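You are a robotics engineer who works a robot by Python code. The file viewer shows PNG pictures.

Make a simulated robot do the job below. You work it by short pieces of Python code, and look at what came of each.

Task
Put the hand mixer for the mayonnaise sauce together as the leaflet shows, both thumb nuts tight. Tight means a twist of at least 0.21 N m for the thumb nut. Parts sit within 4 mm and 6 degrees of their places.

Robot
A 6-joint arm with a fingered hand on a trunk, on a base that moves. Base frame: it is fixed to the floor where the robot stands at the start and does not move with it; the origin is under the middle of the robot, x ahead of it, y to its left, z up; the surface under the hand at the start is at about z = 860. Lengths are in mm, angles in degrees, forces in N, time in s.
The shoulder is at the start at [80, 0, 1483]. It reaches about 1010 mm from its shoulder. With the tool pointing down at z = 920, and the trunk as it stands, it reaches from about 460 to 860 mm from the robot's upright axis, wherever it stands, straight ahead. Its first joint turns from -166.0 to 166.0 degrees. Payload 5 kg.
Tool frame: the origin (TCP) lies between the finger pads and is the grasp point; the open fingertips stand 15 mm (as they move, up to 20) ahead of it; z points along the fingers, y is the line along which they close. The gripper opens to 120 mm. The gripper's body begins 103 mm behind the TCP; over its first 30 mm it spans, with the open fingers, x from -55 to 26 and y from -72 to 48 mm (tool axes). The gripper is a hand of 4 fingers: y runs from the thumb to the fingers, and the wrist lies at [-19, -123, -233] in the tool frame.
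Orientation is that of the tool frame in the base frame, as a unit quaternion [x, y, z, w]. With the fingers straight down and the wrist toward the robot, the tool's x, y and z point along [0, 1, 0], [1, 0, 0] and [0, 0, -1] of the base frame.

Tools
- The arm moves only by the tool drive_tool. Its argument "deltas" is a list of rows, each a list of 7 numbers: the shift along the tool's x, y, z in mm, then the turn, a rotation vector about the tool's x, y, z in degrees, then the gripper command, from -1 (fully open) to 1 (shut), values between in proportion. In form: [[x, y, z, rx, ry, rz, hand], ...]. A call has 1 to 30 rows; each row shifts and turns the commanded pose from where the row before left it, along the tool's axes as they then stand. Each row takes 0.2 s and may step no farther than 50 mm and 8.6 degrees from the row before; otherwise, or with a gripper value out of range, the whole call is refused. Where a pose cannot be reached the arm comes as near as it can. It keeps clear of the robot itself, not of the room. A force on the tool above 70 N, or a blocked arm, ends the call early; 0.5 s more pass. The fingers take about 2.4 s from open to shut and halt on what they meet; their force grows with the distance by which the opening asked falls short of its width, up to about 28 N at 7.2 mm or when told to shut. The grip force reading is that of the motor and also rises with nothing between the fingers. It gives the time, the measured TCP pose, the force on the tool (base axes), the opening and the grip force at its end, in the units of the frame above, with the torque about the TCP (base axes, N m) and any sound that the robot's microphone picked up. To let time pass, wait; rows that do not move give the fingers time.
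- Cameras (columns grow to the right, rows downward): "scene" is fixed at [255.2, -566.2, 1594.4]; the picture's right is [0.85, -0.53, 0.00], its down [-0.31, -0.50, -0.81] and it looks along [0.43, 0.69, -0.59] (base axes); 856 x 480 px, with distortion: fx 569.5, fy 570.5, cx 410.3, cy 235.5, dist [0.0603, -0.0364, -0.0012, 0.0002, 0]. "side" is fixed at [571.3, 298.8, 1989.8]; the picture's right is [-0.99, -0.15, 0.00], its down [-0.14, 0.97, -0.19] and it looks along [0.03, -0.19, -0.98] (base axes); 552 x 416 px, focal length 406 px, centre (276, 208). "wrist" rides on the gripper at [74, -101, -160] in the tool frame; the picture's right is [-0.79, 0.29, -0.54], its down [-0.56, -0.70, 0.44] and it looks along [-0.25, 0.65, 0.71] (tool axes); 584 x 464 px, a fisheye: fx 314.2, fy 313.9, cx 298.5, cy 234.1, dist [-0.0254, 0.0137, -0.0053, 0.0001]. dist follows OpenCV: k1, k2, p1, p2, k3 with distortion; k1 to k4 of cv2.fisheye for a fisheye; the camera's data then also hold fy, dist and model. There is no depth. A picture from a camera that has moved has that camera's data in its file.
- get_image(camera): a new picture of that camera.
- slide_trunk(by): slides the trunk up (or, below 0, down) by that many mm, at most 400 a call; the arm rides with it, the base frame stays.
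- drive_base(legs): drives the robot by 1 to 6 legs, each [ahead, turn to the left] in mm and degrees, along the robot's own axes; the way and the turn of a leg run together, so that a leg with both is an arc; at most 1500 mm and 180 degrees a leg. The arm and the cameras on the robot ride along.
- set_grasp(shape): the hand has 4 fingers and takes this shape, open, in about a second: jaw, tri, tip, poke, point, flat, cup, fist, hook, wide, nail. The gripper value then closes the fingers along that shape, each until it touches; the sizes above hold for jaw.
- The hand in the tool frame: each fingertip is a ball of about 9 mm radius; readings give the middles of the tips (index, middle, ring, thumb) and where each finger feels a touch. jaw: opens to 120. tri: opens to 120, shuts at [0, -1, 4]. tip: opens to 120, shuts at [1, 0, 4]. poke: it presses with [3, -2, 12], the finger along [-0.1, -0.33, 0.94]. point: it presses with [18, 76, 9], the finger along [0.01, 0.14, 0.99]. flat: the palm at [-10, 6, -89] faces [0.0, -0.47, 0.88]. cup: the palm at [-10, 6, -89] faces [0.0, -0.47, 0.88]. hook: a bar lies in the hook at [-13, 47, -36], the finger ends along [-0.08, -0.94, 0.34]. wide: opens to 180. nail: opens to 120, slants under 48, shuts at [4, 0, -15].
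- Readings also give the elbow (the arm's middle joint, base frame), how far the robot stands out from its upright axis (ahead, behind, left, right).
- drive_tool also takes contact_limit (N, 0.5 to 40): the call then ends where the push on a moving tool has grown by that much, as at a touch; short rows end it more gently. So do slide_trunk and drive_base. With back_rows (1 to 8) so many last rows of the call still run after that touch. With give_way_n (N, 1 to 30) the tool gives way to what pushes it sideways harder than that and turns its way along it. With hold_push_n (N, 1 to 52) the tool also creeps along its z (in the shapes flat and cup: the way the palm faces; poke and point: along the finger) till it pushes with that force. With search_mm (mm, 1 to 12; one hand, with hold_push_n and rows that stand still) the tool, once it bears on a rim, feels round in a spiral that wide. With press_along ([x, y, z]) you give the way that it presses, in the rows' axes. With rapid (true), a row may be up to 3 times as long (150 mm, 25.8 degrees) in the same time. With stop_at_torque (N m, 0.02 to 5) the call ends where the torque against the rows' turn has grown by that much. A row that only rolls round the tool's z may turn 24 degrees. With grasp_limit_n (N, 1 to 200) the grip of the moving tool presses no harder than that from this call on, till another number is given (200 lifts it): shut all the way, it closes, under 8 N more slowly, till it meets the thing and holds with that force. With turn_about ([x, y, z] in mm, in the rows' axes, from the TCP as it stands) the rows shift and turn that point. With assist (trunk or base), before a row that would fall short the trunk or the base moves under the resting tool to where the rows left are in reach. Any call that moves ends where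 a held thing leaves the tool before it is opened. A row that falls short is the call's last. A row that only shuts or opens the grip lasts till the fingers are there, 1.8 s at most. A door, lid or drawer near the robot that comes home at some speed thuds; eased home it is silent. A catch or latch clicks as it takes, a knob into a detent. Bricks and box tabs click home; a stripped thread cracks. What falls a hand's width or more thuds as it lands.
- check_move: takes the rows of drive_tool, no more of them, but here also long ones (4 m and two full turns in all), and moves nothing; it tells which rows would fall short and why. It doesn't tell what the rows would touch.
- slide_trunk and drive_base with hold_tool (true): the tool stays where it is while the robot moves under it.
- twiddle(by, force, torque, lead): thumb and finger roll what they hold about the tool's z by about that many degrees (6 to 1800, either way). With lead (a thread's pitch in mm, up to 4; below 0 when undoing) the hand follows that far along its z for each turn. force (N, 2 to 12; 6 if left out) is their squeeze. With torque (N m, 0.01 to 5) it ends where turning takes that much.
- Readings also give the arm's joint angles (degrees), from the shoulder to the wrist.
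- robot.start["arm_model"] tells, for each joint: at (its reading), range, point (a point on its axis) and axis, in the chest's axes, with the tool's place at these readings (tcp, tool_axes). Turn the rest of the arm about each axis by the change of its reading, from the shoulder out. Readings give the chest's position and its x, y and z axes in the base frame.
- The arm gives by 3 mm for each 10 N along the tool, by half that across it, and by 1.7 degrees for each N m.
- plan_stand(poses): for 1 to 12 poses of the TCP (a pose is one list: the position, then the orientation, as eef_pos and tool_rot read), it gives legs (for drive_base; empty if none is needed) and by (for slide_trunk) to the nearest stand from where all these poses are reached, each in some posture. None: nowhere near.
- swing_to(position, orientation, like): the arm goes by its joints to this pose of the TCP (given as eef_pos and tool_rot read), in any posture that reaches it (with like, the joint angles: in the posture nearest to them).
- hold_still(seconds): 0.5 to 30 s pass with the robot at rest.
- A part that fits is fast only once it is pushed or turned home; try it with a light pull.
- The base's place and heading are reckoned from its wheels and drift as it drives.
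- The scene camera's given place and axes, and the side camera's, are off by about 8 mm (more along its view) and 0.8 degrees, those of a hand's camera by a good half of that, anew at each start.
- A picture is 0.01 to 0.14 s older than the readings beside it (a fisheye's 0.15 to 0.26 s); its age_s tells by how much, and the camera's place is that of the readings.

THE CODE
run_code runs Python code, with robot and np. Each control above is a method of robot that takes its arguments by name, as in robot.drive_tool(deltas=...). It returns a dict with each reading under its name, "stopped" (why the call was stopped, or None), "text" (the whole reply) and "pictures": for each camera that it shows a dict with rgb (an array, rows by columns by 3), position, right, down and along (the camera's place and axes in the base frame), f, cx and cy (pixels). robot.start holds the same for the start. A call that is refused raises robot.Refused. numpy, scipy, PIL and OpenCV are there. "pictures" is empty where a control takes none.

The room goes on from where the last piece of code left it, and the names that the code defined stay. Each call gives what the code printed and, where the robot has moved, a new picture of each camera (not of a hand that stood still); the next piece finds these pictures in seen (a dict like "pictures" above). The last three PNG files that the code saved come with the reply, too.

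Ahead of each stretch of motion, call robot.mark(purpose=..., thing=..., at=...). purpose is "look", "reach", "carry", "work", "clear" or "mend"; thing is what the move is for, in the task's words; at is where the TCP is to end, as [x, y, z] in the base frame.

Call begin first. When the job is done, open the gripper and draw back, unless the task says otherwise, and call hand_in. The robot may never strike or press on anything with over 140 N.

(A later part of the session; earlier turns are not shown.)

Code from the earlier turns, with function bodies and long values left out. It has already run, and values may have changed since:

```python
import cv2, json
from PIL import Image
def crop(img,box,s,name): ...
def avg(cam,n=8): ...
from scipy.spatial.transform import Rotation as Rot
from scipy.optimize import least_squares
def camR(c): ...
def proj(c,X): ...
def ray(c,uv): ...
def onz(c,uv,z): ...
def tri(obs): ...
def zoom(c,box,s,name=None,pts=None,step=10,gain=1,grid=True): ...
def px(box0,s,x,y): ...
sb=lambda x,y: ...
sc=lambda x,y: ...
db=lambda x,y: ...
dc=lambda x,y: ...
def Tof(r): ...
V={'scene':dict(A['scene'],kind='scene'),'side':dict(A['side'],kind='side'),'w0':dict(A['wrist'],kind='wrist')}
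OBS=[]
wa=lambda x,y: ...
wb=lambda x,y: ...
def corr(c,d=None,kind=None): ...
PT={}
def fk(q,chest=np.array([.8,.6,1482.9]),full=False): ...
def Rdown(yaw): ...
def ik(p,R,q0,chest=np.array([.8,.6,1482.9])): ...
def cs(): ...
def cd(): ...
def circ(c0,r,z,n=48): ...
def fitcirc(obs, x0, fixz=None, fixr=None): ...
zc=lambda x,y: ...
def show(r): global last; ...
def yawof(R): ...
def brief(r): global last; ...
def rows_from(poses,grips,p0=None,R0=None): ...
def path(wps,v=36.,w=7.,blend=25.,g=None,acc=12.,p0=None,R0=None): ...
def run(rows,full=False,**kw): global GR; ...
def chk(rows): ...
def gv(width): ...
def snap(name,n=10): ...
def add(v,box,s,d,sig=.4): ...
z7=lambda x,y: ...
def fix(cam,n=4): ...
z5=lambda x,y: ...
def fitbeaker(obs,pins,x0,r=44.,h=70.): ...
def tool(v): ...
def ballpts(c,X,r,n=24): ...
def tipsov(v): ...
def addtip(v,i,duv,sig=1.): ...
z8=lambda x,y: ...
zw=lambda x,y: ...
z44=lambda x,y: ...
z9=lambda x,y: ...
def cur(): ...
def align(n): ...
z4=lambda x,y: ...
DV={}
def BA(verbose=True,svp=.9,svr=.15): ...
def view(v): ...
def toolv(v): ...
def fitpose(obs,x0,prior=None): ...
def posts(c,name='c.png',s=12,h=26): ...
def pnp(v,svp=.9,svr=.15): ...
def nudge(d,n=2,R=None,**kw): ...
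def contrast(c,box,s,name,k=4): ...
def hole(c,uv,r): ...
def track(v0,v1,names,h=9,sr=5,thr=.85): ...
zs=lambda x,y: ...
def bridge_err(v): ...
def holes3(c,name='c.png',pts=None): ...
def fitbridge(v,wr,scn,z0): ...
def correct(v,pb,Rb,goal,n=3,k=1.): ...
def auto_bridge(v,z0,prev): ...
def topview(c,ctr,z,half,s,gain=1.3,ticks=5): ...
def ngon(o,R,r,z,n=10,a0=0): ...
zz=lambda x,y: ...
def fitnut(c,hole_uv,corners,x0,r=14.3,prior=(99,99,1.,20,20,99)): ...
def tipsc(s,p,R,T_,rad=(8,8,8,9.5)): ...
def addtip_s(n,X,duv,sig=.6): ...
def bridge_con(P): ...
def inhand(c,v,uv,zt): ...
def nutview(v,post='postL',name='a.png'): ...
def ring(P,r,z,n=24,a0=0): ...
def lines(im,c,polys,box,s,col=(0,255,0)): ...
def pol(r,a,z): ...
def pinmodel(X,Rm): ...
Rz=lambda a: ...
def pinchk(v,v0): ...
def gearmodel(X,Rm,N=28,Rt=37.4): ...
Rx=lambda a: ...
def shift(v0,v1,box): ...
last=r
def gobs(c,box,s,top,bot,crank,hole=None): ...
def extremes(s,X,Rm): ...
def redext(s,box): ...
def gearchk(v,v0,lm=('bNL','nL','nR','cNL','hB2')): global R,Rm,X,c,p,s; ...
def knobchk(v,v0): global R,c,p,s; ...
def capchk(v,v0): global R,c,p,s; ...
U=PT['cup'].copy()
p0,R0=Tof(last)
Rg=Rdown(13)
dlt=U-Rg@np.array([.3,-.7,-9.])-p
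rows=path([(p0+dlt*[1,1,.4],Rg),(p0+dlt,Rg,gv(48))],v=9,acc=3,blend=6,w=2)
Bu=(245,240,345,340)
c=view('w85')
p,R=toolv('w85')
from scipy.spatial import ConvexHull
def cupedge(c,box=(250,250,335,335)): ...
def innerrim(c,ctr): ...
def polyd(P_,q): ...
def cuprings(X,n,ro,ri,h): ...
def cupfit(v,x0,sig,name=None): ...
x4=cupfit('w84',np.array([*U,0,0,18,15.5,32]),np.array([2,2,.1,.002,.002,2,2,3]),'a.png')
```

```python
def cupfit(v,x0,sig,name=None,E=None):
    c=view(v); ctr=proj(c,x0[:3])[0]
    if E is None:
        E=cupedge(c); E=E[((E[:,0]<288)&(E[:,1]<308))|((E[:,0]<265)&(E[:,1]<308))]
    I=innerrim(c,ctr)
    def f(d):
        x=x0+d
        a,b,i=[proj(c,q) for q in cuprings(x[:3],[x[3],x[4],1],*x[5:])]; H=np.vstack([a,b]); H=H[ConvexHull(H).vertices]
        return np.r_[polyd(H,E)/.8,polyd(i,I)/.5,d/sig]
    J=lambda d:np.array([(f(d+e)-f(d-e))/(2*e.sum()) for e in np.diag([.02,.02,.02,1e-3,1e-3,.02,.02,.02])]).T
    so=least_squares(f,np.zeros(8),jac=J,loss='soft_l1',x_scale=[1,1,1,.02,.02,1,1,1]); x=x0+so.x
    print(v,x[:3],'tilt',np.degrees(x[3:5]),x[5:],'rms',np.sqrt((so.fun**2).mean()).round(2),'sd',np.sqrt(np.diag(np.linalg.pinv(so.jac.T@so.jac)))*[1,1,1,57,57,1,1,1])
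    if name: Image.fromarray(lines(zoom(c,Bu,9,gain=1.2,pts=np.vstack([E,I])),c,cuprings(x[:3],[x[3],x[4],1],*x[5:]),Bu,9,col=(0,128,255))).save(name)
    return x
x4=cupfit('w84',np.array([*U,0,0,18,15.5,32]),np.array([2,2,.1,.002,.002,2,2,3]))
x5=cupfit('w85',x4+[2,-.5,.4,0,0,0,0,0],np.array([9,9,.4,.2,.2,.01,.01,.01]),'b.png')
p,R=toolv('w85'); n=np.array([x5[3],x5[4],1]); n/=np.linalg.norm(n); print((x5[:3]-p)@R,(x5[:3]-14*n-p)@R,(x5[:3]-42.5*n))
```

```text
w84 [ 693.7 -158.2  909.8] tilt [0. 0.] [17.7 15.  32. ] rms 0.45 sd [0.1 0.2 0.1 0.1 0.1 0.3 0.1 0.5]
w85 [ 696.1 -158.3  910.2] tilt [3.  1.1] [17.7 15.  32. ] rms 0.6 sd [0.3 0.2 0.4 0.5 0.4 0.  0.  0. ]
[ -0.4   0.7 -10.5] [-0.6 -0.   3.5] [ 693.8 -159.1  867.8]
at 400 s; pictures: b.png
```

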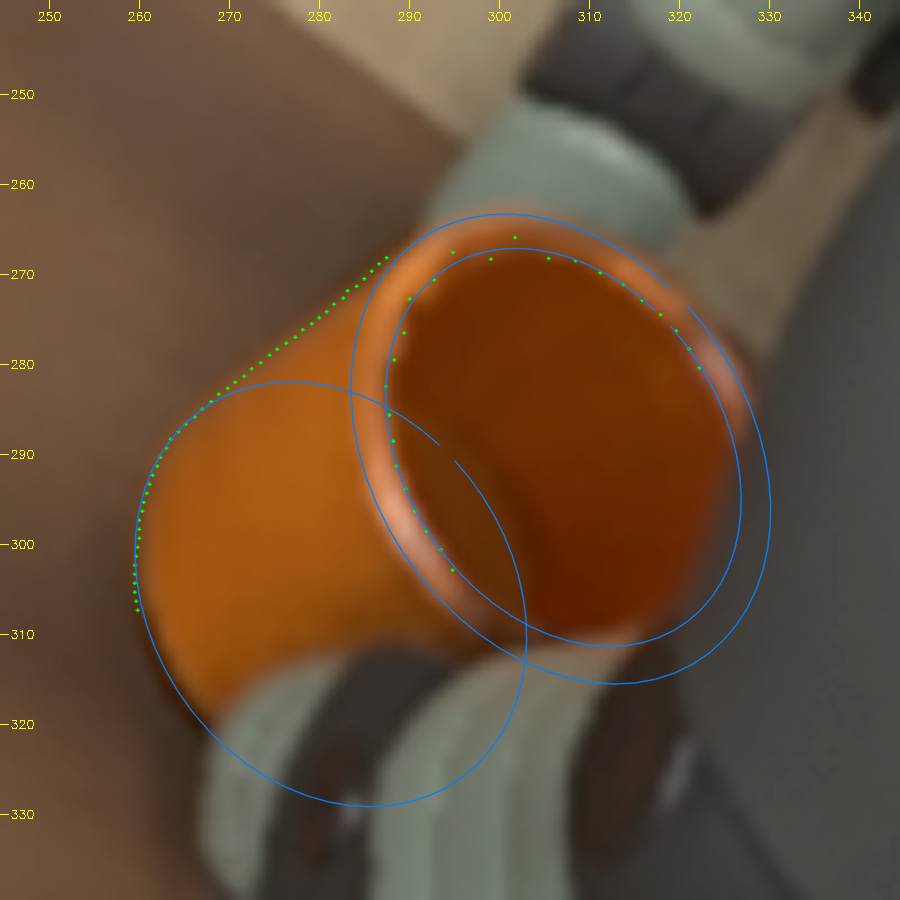

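```python
HB=PT['hB2'].copy(); print(HB)
Uh=(x5[:3]-p)@R; nh=n@R
robot.mark(purpose='carry',thing='cup',at=[776,226,992])
p0,R0=Tof(last); Rt=align(n)@R0
tgt=np.array([HB[0]-1.,HB[1]-1.5,970.6+9+42.5])-Rt@Uh
rows=path([(p0+[-2,0,70],R0),((722,40,1035),Rt),(tgt+[-8,-18,26],Rt),(tgt,Rt)],v=34,acc=3.5,blend=22)
print(len(rows)); chk(rows)
r=run(rows)
print(last['fingertips'],last['touch'])
snap('w86'); c=view('w86'); p,R=toolv('w86'); print(p,Tof(last)[0])
names=['bNL','bNR','cNL','postL','postR','wtop2','hB2']
pts=proj(c,[PT[n_] for n_ in names]); print(dict(zip(names,pts.round(1).tolist())))
zoom(c,(30,130,400,464),3,'a.png',pts=pts,gain=1.3,step=20)
print([shift('w85','w86',b) for b in [(284,272,298,300)]])
s=fix('scene',6); b2=(405,160,465,220); zoom(s,b2,15,'b.png',gain=1.5,pts=proj(s,[HB]));
```

```text
[776.2 226.2 970.6]
24
every row is in reach
fingertips at the last pose, as now bent (base frame): [[797.0, 232.0, 1006.0], [769.0, 212.0, 1076.0], [771.0, 190.0, 1085.0], [749.0, 219.0, 1005.0]]
t 405.0 pos [ 773.4  225.1 1009.4] yaw 13.3 tilt [2.8 1. ] F [-0.1, 0.0, -1.2] T [-0.02, 0.0, -0.01] w 31.4 gf 6.3 stop None
[[1.0, 23.4, 4.9], [-10.8, -3.0, -69.1], [-32.5, -5.4, -78.6], [0.2, -25.7, 3.4]] [[-1.4, 18.2, 4.2], None, None, [-0.7, -17.6, 3.6]]
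[ 772.8  225.8 1009.3] [ 773.4  225.1 1009.4]
{'bNL': [51.5, 291.5], 'bNR': [279.5, 419.1], 'cNL': [63.0, 210.2], 'postL': [103.8, 184.5], 'postR': [353.1, 340.9], 'wtop2': [235.3, 270.1], 'hB2': [271.4, 308.4]}
[(array([0.5, 1. ]), 0.92)]
at 405 s; pictures: scene, wrist, side, a.png, b.png
```

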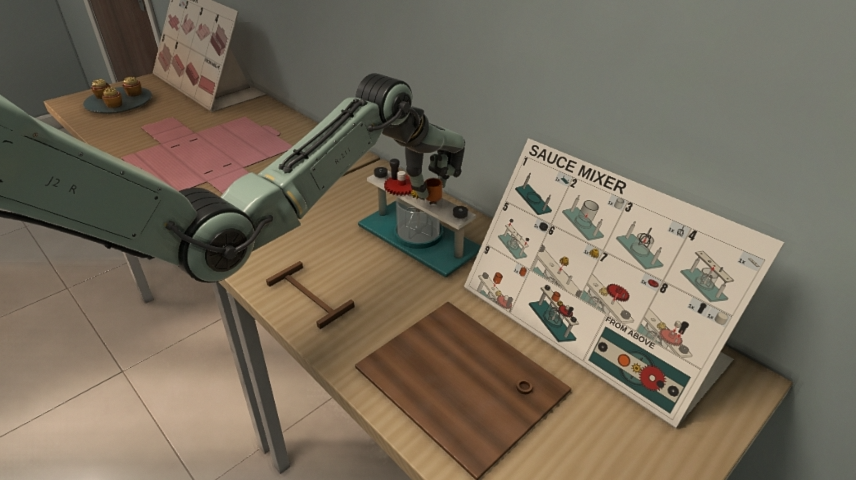

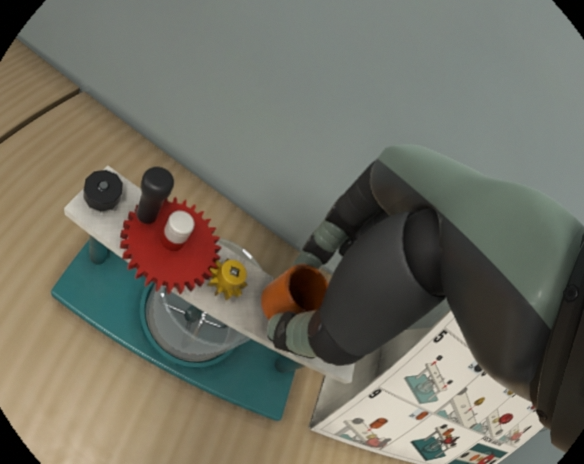

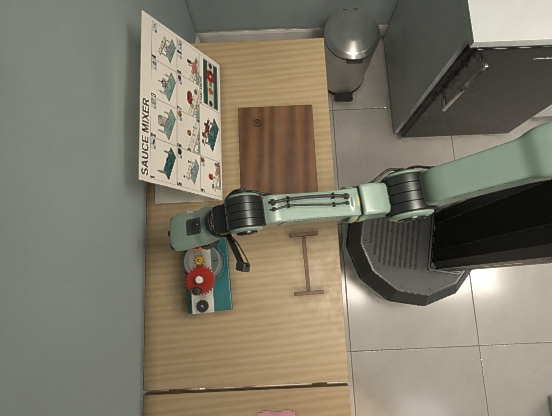

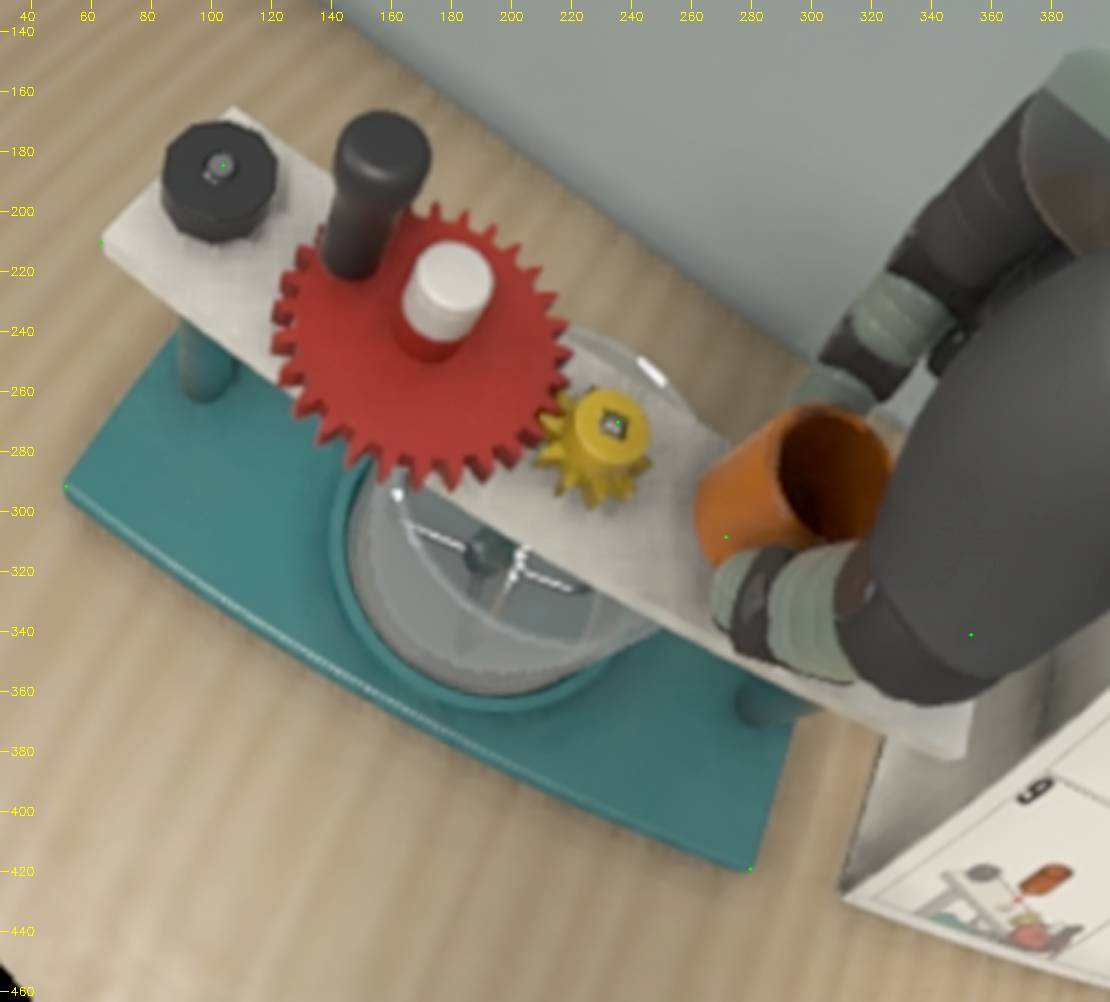

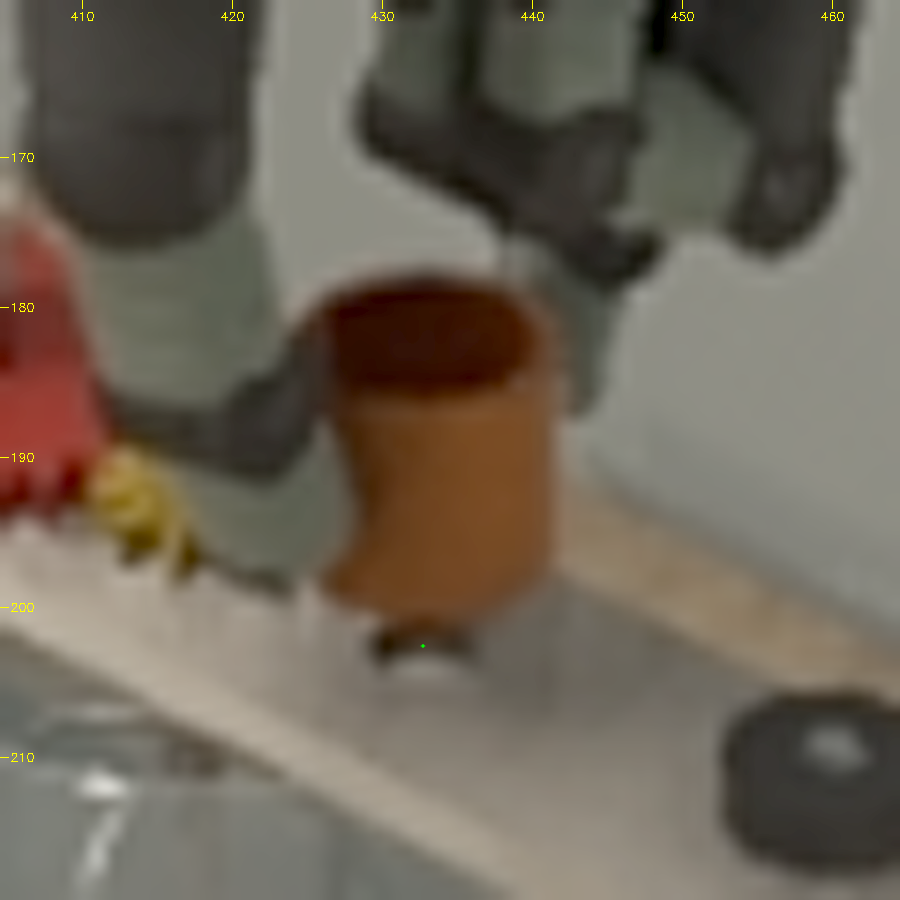

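```python
add('w86',(30,130),3,{'postL':(221,164,.4),'wtop2':(614,425,.5),'bNL':(66,487,.7),'bNR':(751,869,.7),'cNL':(103,238,1.)})
track('w57','w86',['bNL','bNR','nL','cNL'],h=13,sr=6)
c=view('w86'); p,R=toolv('w86'); print(p)
def cupedge(c,box=(250,250,335,335)):
    x0,y0,x1,y1=box; k=6
    im=cv2.resize(c['rgb'][y0:y1,x0:x1],None,fx=k,fy=k,interpolation=cv2.INTER_CUBIC).astype(np.float32)
    m=((im[...,2]<np.median(im[:,:20,2][im[:,:20,2]>80])*.5+8)&(im[...,0]>im[...,2]+15)).astype(np.uint8); m=cv2.morphologyEx(m,cv2.MORPH_CLOSE,np.ones((25,25),np.uint8))
    cn=max(cv2.findContours(m,cv2.RETR_EXTERNAL,cv2.CHAIN_APPROX_NONE)[0],key=len)[:,0,:]
    return (cn[::6]+.5)/k-.5+[x0,y0]
def cupchk(v):
    global c,p,R,s,x6
    c=view(v); p,R=toolv(v); nw=R@nh
    E=cupedge(c); E=E[((E[:,0]<288)&(E[:,1]<308))|((E[:,0]<266)&(E[:,1]<313))]
    x6=cupfit(v,np.r_[p+R@Uh,nw[0]/nw[2],nw[1]/nw[2],x4[5:]],np.array([9,9,.5,.1,.1,.2,.2,.3]),'a.png',E=E)
    n=np.array([x6[3],x6[4],1]); n/=np.linalg.norm(n); print('spigot end - hole',x6[:3]-42.5*n-HB,'in hand',(x6[:3]-p)@R,last['touch'])
    s=fix('scene',6); Image.fromarray(lines(zoom(s,b2,15,gain=1.5,pts=proj(s,[HB])),s,cuprings(x6[:3],n,*x6[5:])[:2]+[ring(x6[:3]-42.5*n,6.5,x6[2]-42.5),ring(HB,7.5,HB[2])],b2,15)).save('b.png')
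cupchk('w86')
```

```text
bNL 0.99 [-0.5  0.2]; bNR 0.99 [-0.2  0.5]; nL 0.97 [-0.8  0.2]; cNL 0.97 [-0.8  0. ]; 
w86 [1.09, 0.04, 0.94, -0.04, 0.01, 0.03] [-0.3  1.1  1.1 -1.3 -0.3 -0.2 -0.5  0.1  0.1 -0.3  0.   0.4]
[ 773.5  225.6 1009.2]
w86 [ 775.7  227.4 1019.9] tilt [-24.9  16.8] [28.9 12.  32.1] rms 8.81 sd [0.5 0.3 0.5 1.5 1.7 0.4 0.2 0.3]
spigot end - hole [15.8 -9.8 11.7] in hand [  1.3   3.  -10.5] [[-1.4, 18.2, 4.2], None, None, [-0.7, -17.6, 3.6]]
at 405 s; pictures: a.png, b.png
```

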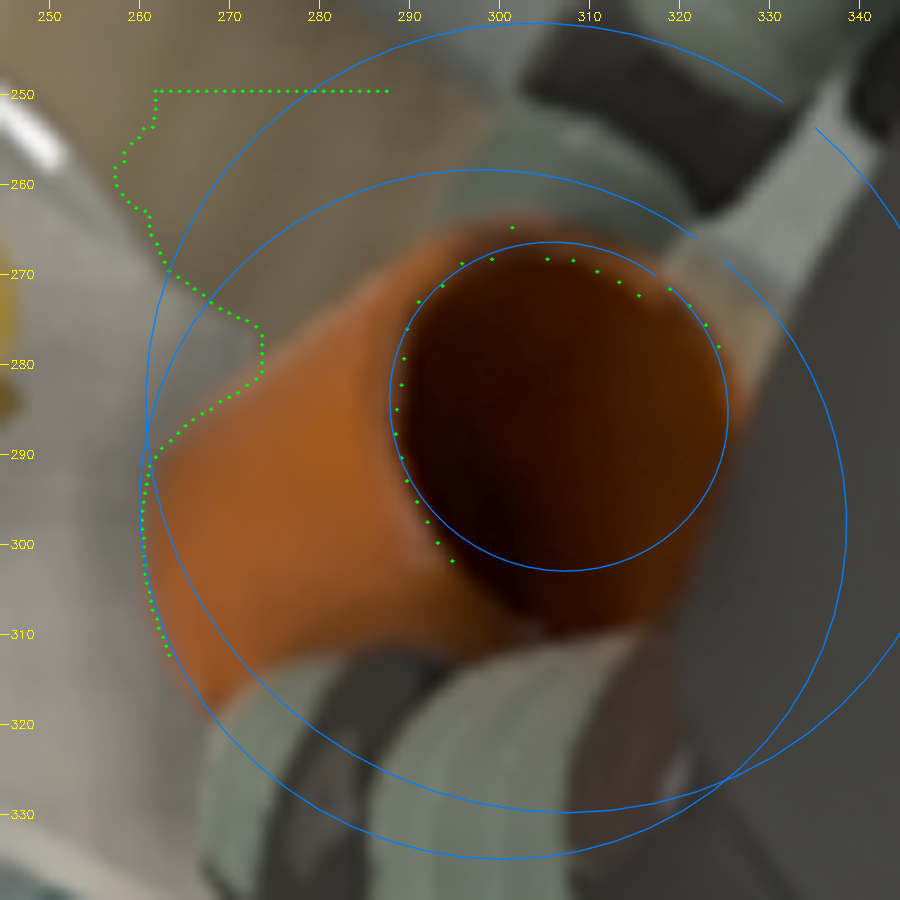

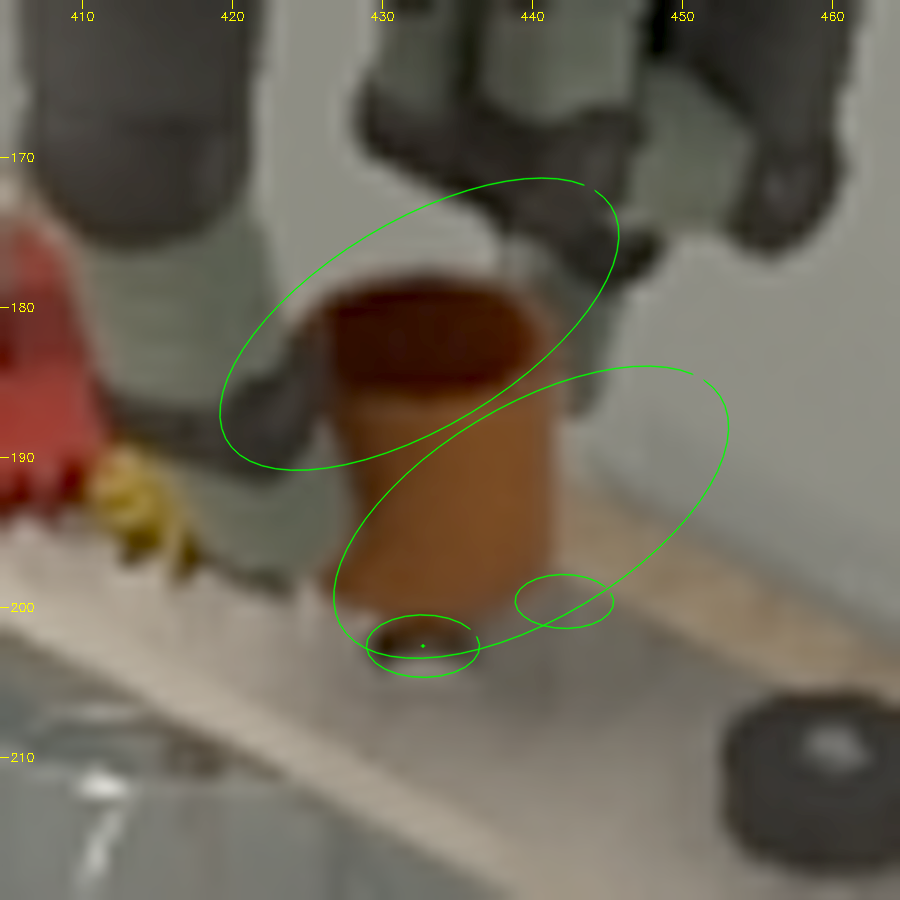

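```python
def cupedge(c,box=(250,250,335,335)):
    x0,y0,x1,y1=box; k=6
    im=cv2.resize(c['rgb'][y0:y1,x0:x1],None,fx=k,fy=k,interpolation=cv2.INTER_CUBIC).astype(np.float32)
    q=im[...,0]-im[...,1]; m=(q>.45*np.percentile(q,97)).astype(np.uint8); m=cv2.morphologyEx(m,cv2.MORPH_CLOSE,np.ones((25,25),np.uint8))
    cn=max(cv2.findContours(m,cv2.RETR_EXTERNAL,cv2.CHAIN_APPROX_NONE)[0],key=len)[:,0,:]
    return (cn[::6]+.5)/k-.5+[x0,y0]
cupchk('w86')
```

```text
w86 [ 774.1  224.5 1020. ] tilt [-1.6  0.6] [18.1 15.  32.1] rms 1.12 sd [0.5 0.3 0.6 0.6 0.6 0.3 0.2 0.3]
spigot end - hole [-1.  -2.2  6.9] in hand [ -1.2   0.8 -10.7] [[-1.4, 18.2, 4.2], None, None, [-0.7, -17.6, 3.6]]
at 405 s; pictures: a.png, b.png
```

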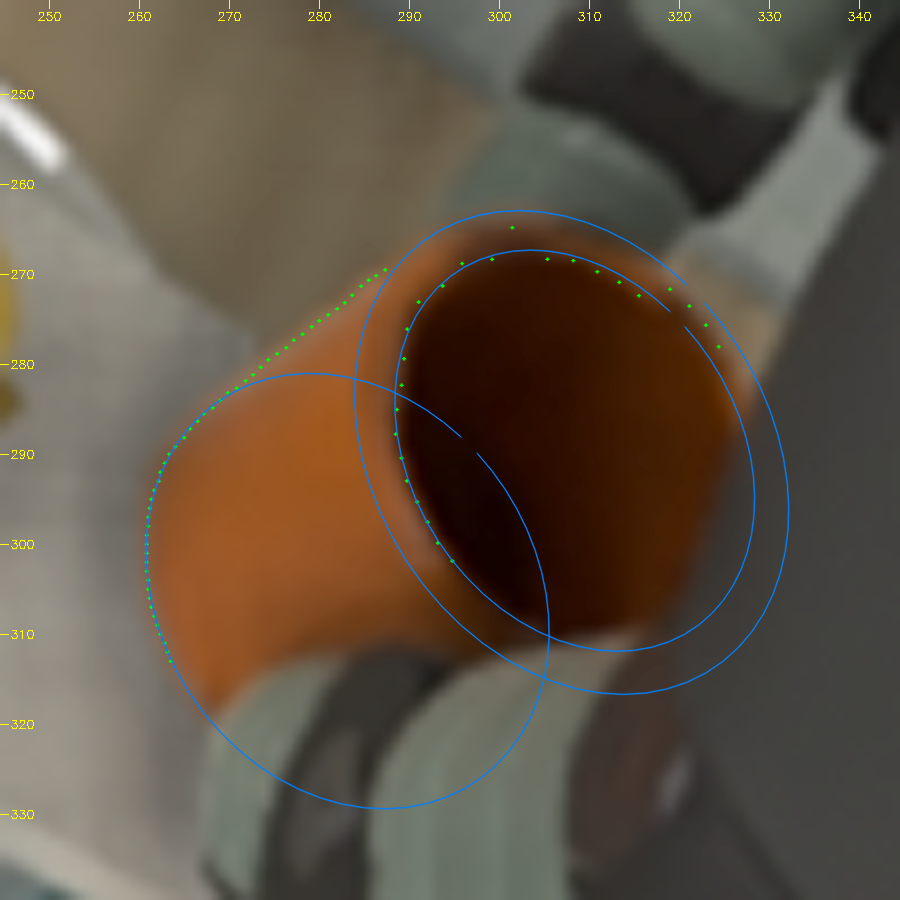

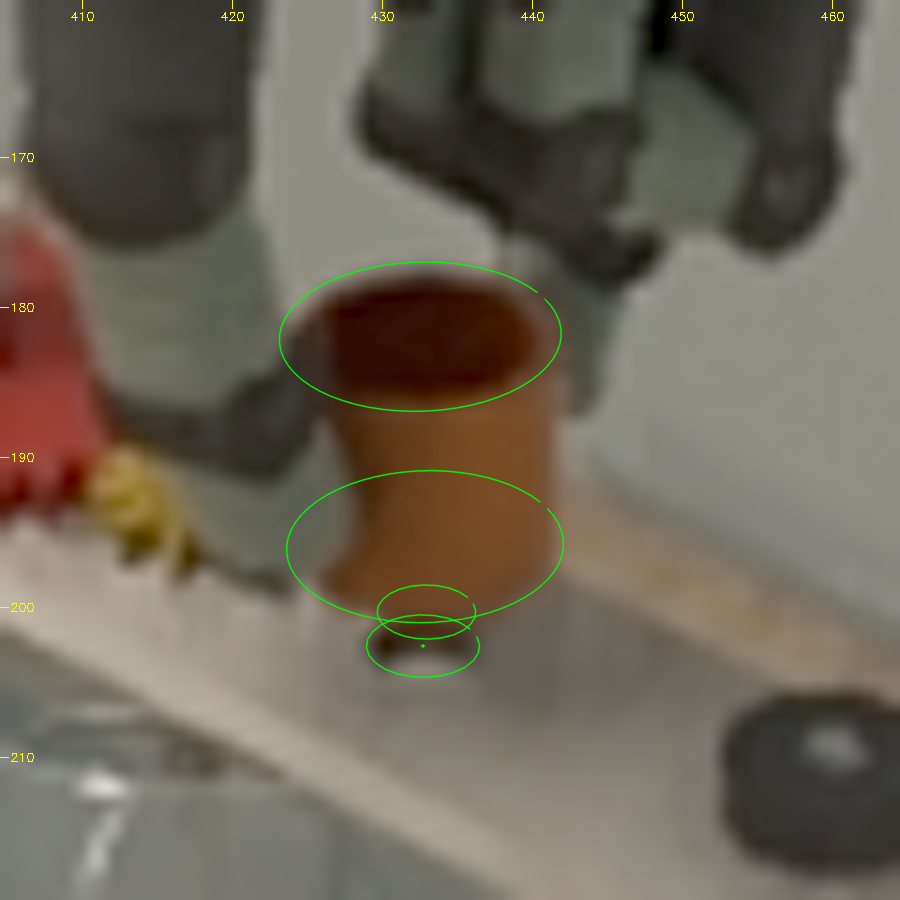

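```python
Uh=(x6[:3]-p)@R; n=np.array([x6[3],x6[4],1]); n/=np.linalg.norm(n); nh=n@R
p0,R0=Tof(last); Rn=Rot.from_euler('y',.7,degrees=True).as_matrix()@R0
rows=path([(p0+[1.3,1.8,-3.5],Rn)],v=2,acc=1.5,w=1.)
r=run(rows)
snap('w87'); track('w86','w87',['bNL','bNR','nL','cNL','wtop2'],h=13,sr=6); cupchk('w87')
```

```text
t 405.9 pos [ 776.2  227.1 1005. ] yaw 13.3 tilt [2.1 0.8] F [0.6, -0.1, -0.3] T [0.02, 0.0, -0.02] w 31.4 gf 6.5 stop None
bNL 1.00 [ 0.8 -1. ]; bNR 0.99 [ 0. -1.]; nL 0.99 [ 1.2 -1. ]; cNL 1.00 [ 1.2 -1. ]; wtop2 0.95 [ 0.8 -1. ]; 
w87 [-0.23, 0.87, 0.24, 0.04, 0.02, 0.09] [ 0.  -0.2  0.4  0.2 -0.2  0.3 -0.2 -0.1 -0.1 -0. ]
w87 [ 775.2  226.4 1017.1] tilt [-1.2  1. ] [18.3 15.  32.2] rms 1.06 sd [0.5 0.3 0.6 0.6 0.6 0.3 0.2 0.3]
spigot end - hole [-0.1 -0.6  4. ] in hand [ -1.2   0.7 -11. ] [[-0.5, 17.8, 5.2], None, None, [-0.8, -18.3, 4.0]]
at 406 s; pictures: scene, wrist, side, a.png, b.png
```

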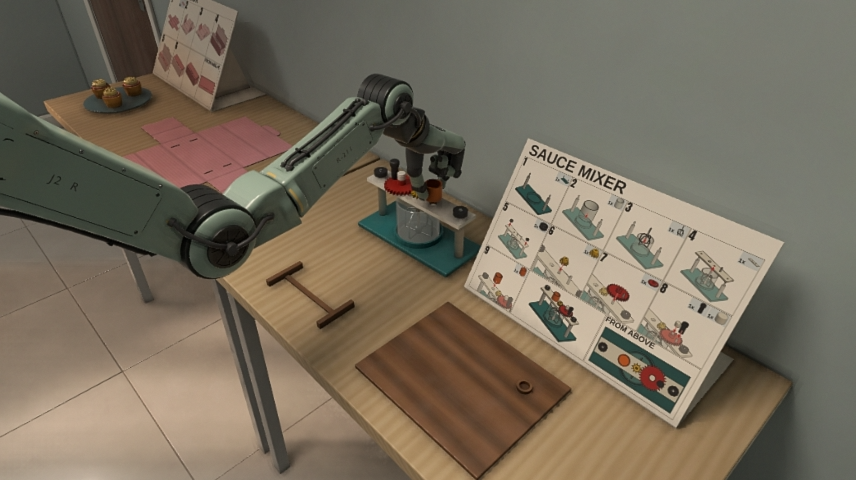

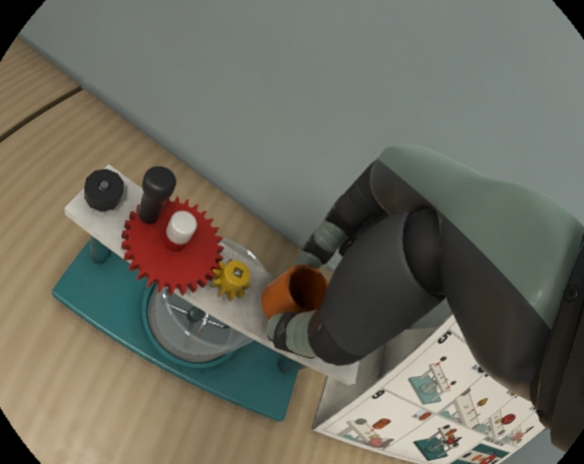

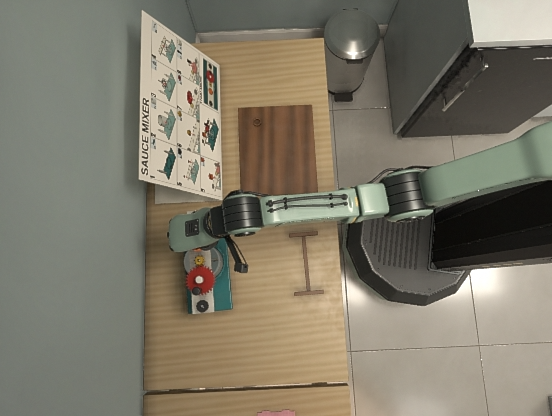

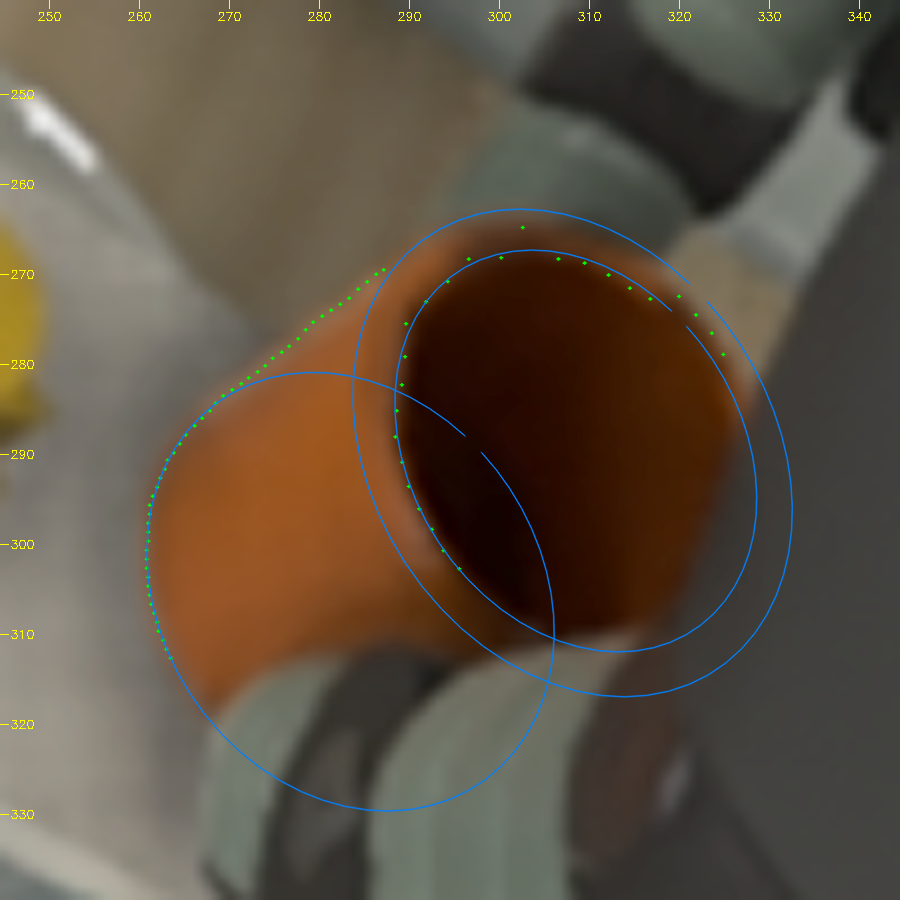

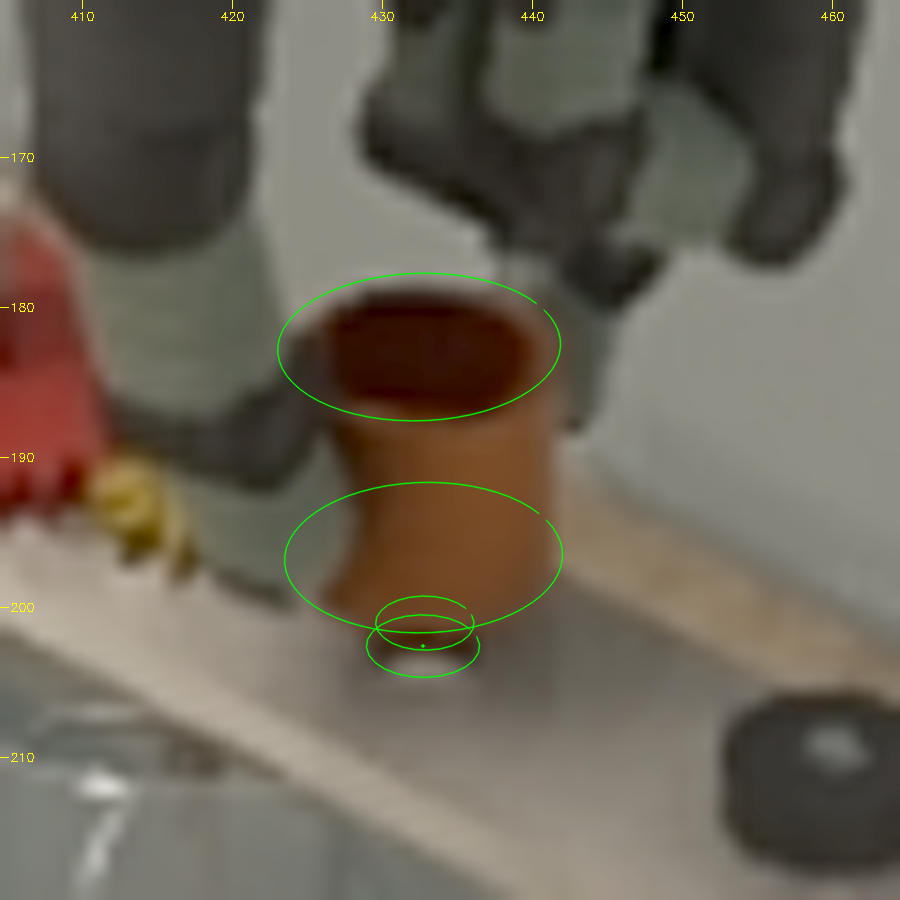

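```python
r=nudge([0,0,-18.5],14,contact_limit=3.)
snap('w88'); track('w87','w88',['bNL','bNR','nL','cNL','wtop2'],h=13,sr=6); cupchk('w88')
```

```text
t 409.0 pos [773.8 226.5 992.8] yaw 13.3 tilt [2.1 0.8] F [-0.2, -0.4, 1.0] T [0.04, 0.0, 0.0] w 31.7 gf 6.1 stop stopped in row 13: the force on the tool changed by as much as was asked; the commanded pose now lies on the row's line, as far along as the tool got
bNL 1.00 [-0.5 -0.8]; bNR 0.99 [ 0.2 -0.2]; nL 0.99 [-0.2 -1.5]; cNL 0.98 [-0.8 -1.2]; wtop2 0.94 [ 0. -1.]; 
w88 [-0.34, 1.61, 0.65, 0.04, -0.0, 0.01] [-0.   0.  -0.3 -0.  -0.4  0.4  0.6 -0.   0.2 -0.2]
w88 [ 776.   225.5 1003.8] tilt [-0.3  1.7] [18.2 15.8 32.4] rms 1.2 sd [1.  0.5 1.1 1.  0.6 0.4 0.3 0.6]
spigot end - hole [ 0.  -1.9 -9.3] in hand [ -1.4   1.6 -11.4] [[-0.7, 17.4, 3.7], None, None, [-1.3, -18.2, 2.9]]
at 409 s; pictures: scene, wrist, side, a.png, b.png
```

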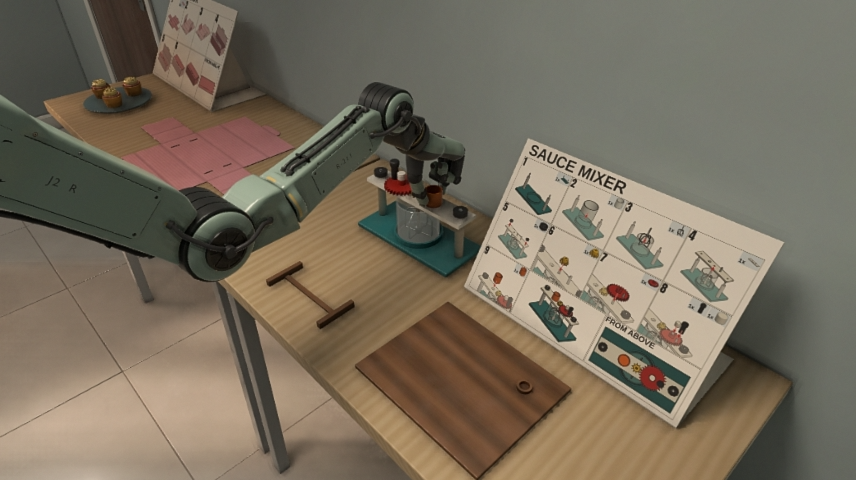

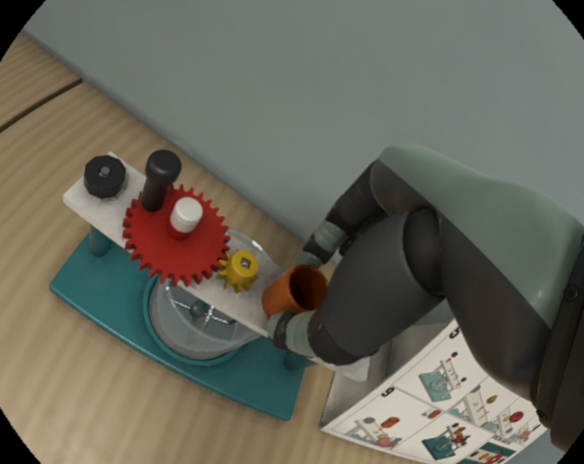

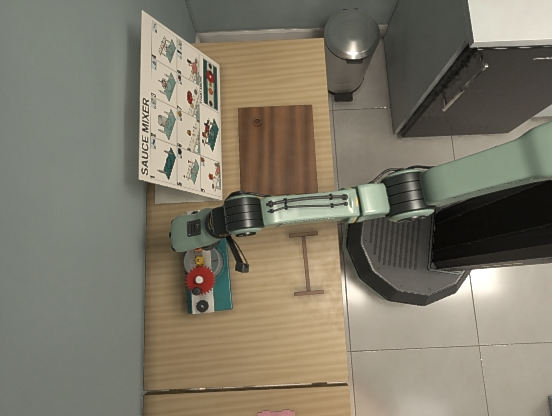

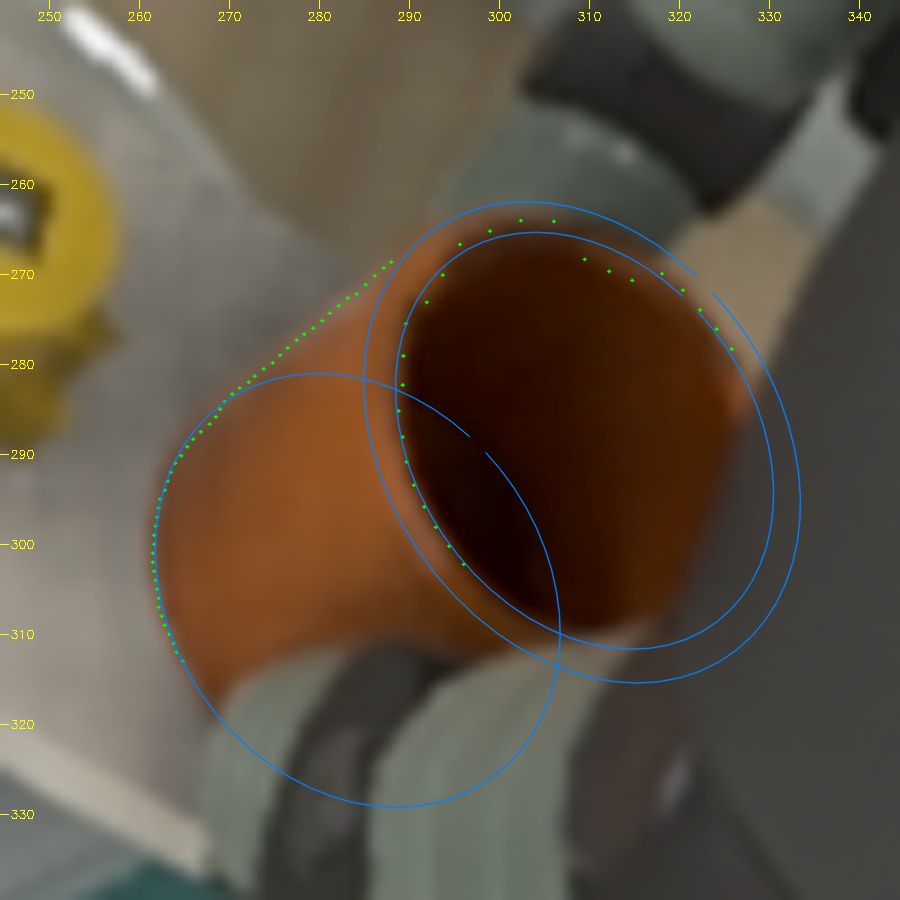

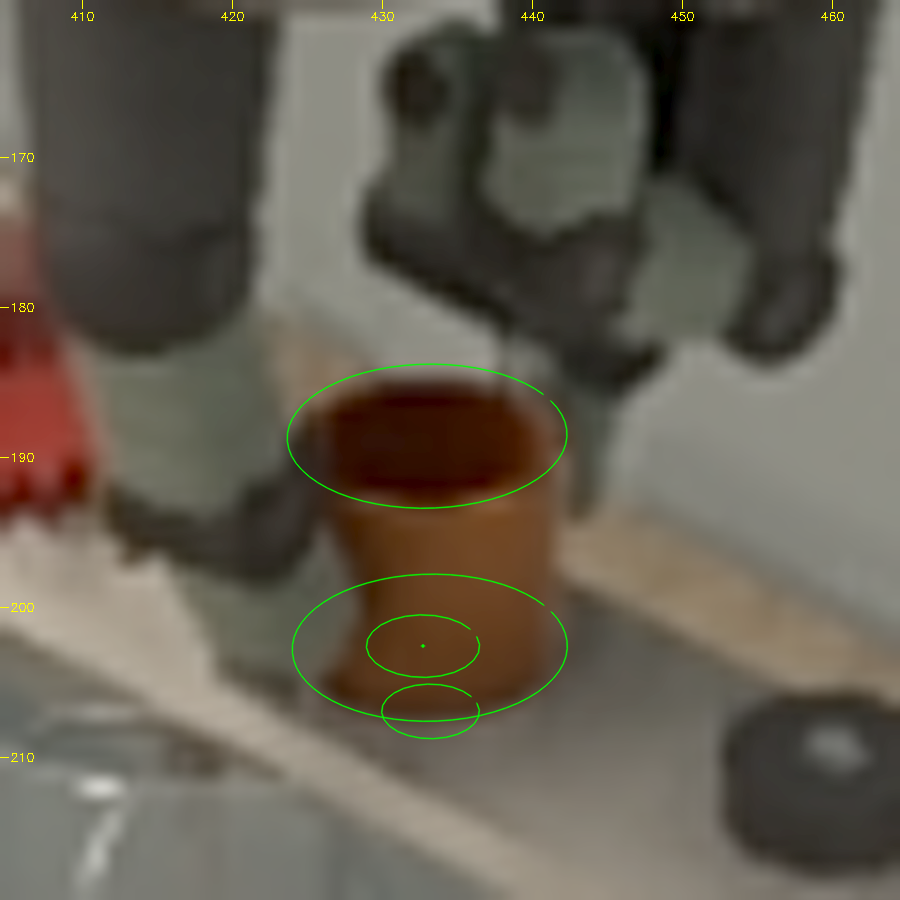

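```python
robot.mark(purpose='clear',thing='cup',at=[630,215,1110])
r=run([[0,0,0,0,0,0,gv(46)],[0,0,0,0,0,0,gv(52)]])
p0,R0=Tof(last)
rows=path([(p0+[0,0,62],13,gv(56)),((720,220,1095),13,-.6),((630,215,1110),13,-1)],v=30,acc=7,blend=22)+[[0,0,0,0,0,0,-1]]
print(len(rows)); chk(rows)
r=run(rows,grasp_limit_n=200)
snap('w89'); c=view('w89')
Image.fromarray(zoom(c,(90,60,400,330),3.5,gain=1.2,step=20)).save('a.png')
s=fix('scene',10); zoom(s,(345,145,490,285),7,'b.png',gain=1.4)
d=fix('side',10); zoom(d,(165,195,250,325),8,'c.png',gain=1.1);
```

```text
t 410.7 pos [772.4 224.7 993. ] yaw 13.3 tilt [2.1 0.8] F [0.3, -0.1, -0.2] T [-0.03, 0.02, 0.01] w 50.0 gf 0.0 stop None
12
every row is in reach
fingertips at the last pose, as now bent (base frame): [[667.0, 225.0, 1106.0], [631.0, 204.0, 1167.0], [632.0, 183.0, 1177.0], [597.0, 209.0, 1108.0]]
t 413.6 pos [ 632.2  217.4 1109.6] yaw 12.9 tilt [0.1 0.3] F [0.9, 0.4, -0.1] T [-0.02, 0.0, -0.01] w 111.1 gf 0.1 stop None
at 414 s; pictures: scene, wrist, side, a.png, b.png, c.png
```

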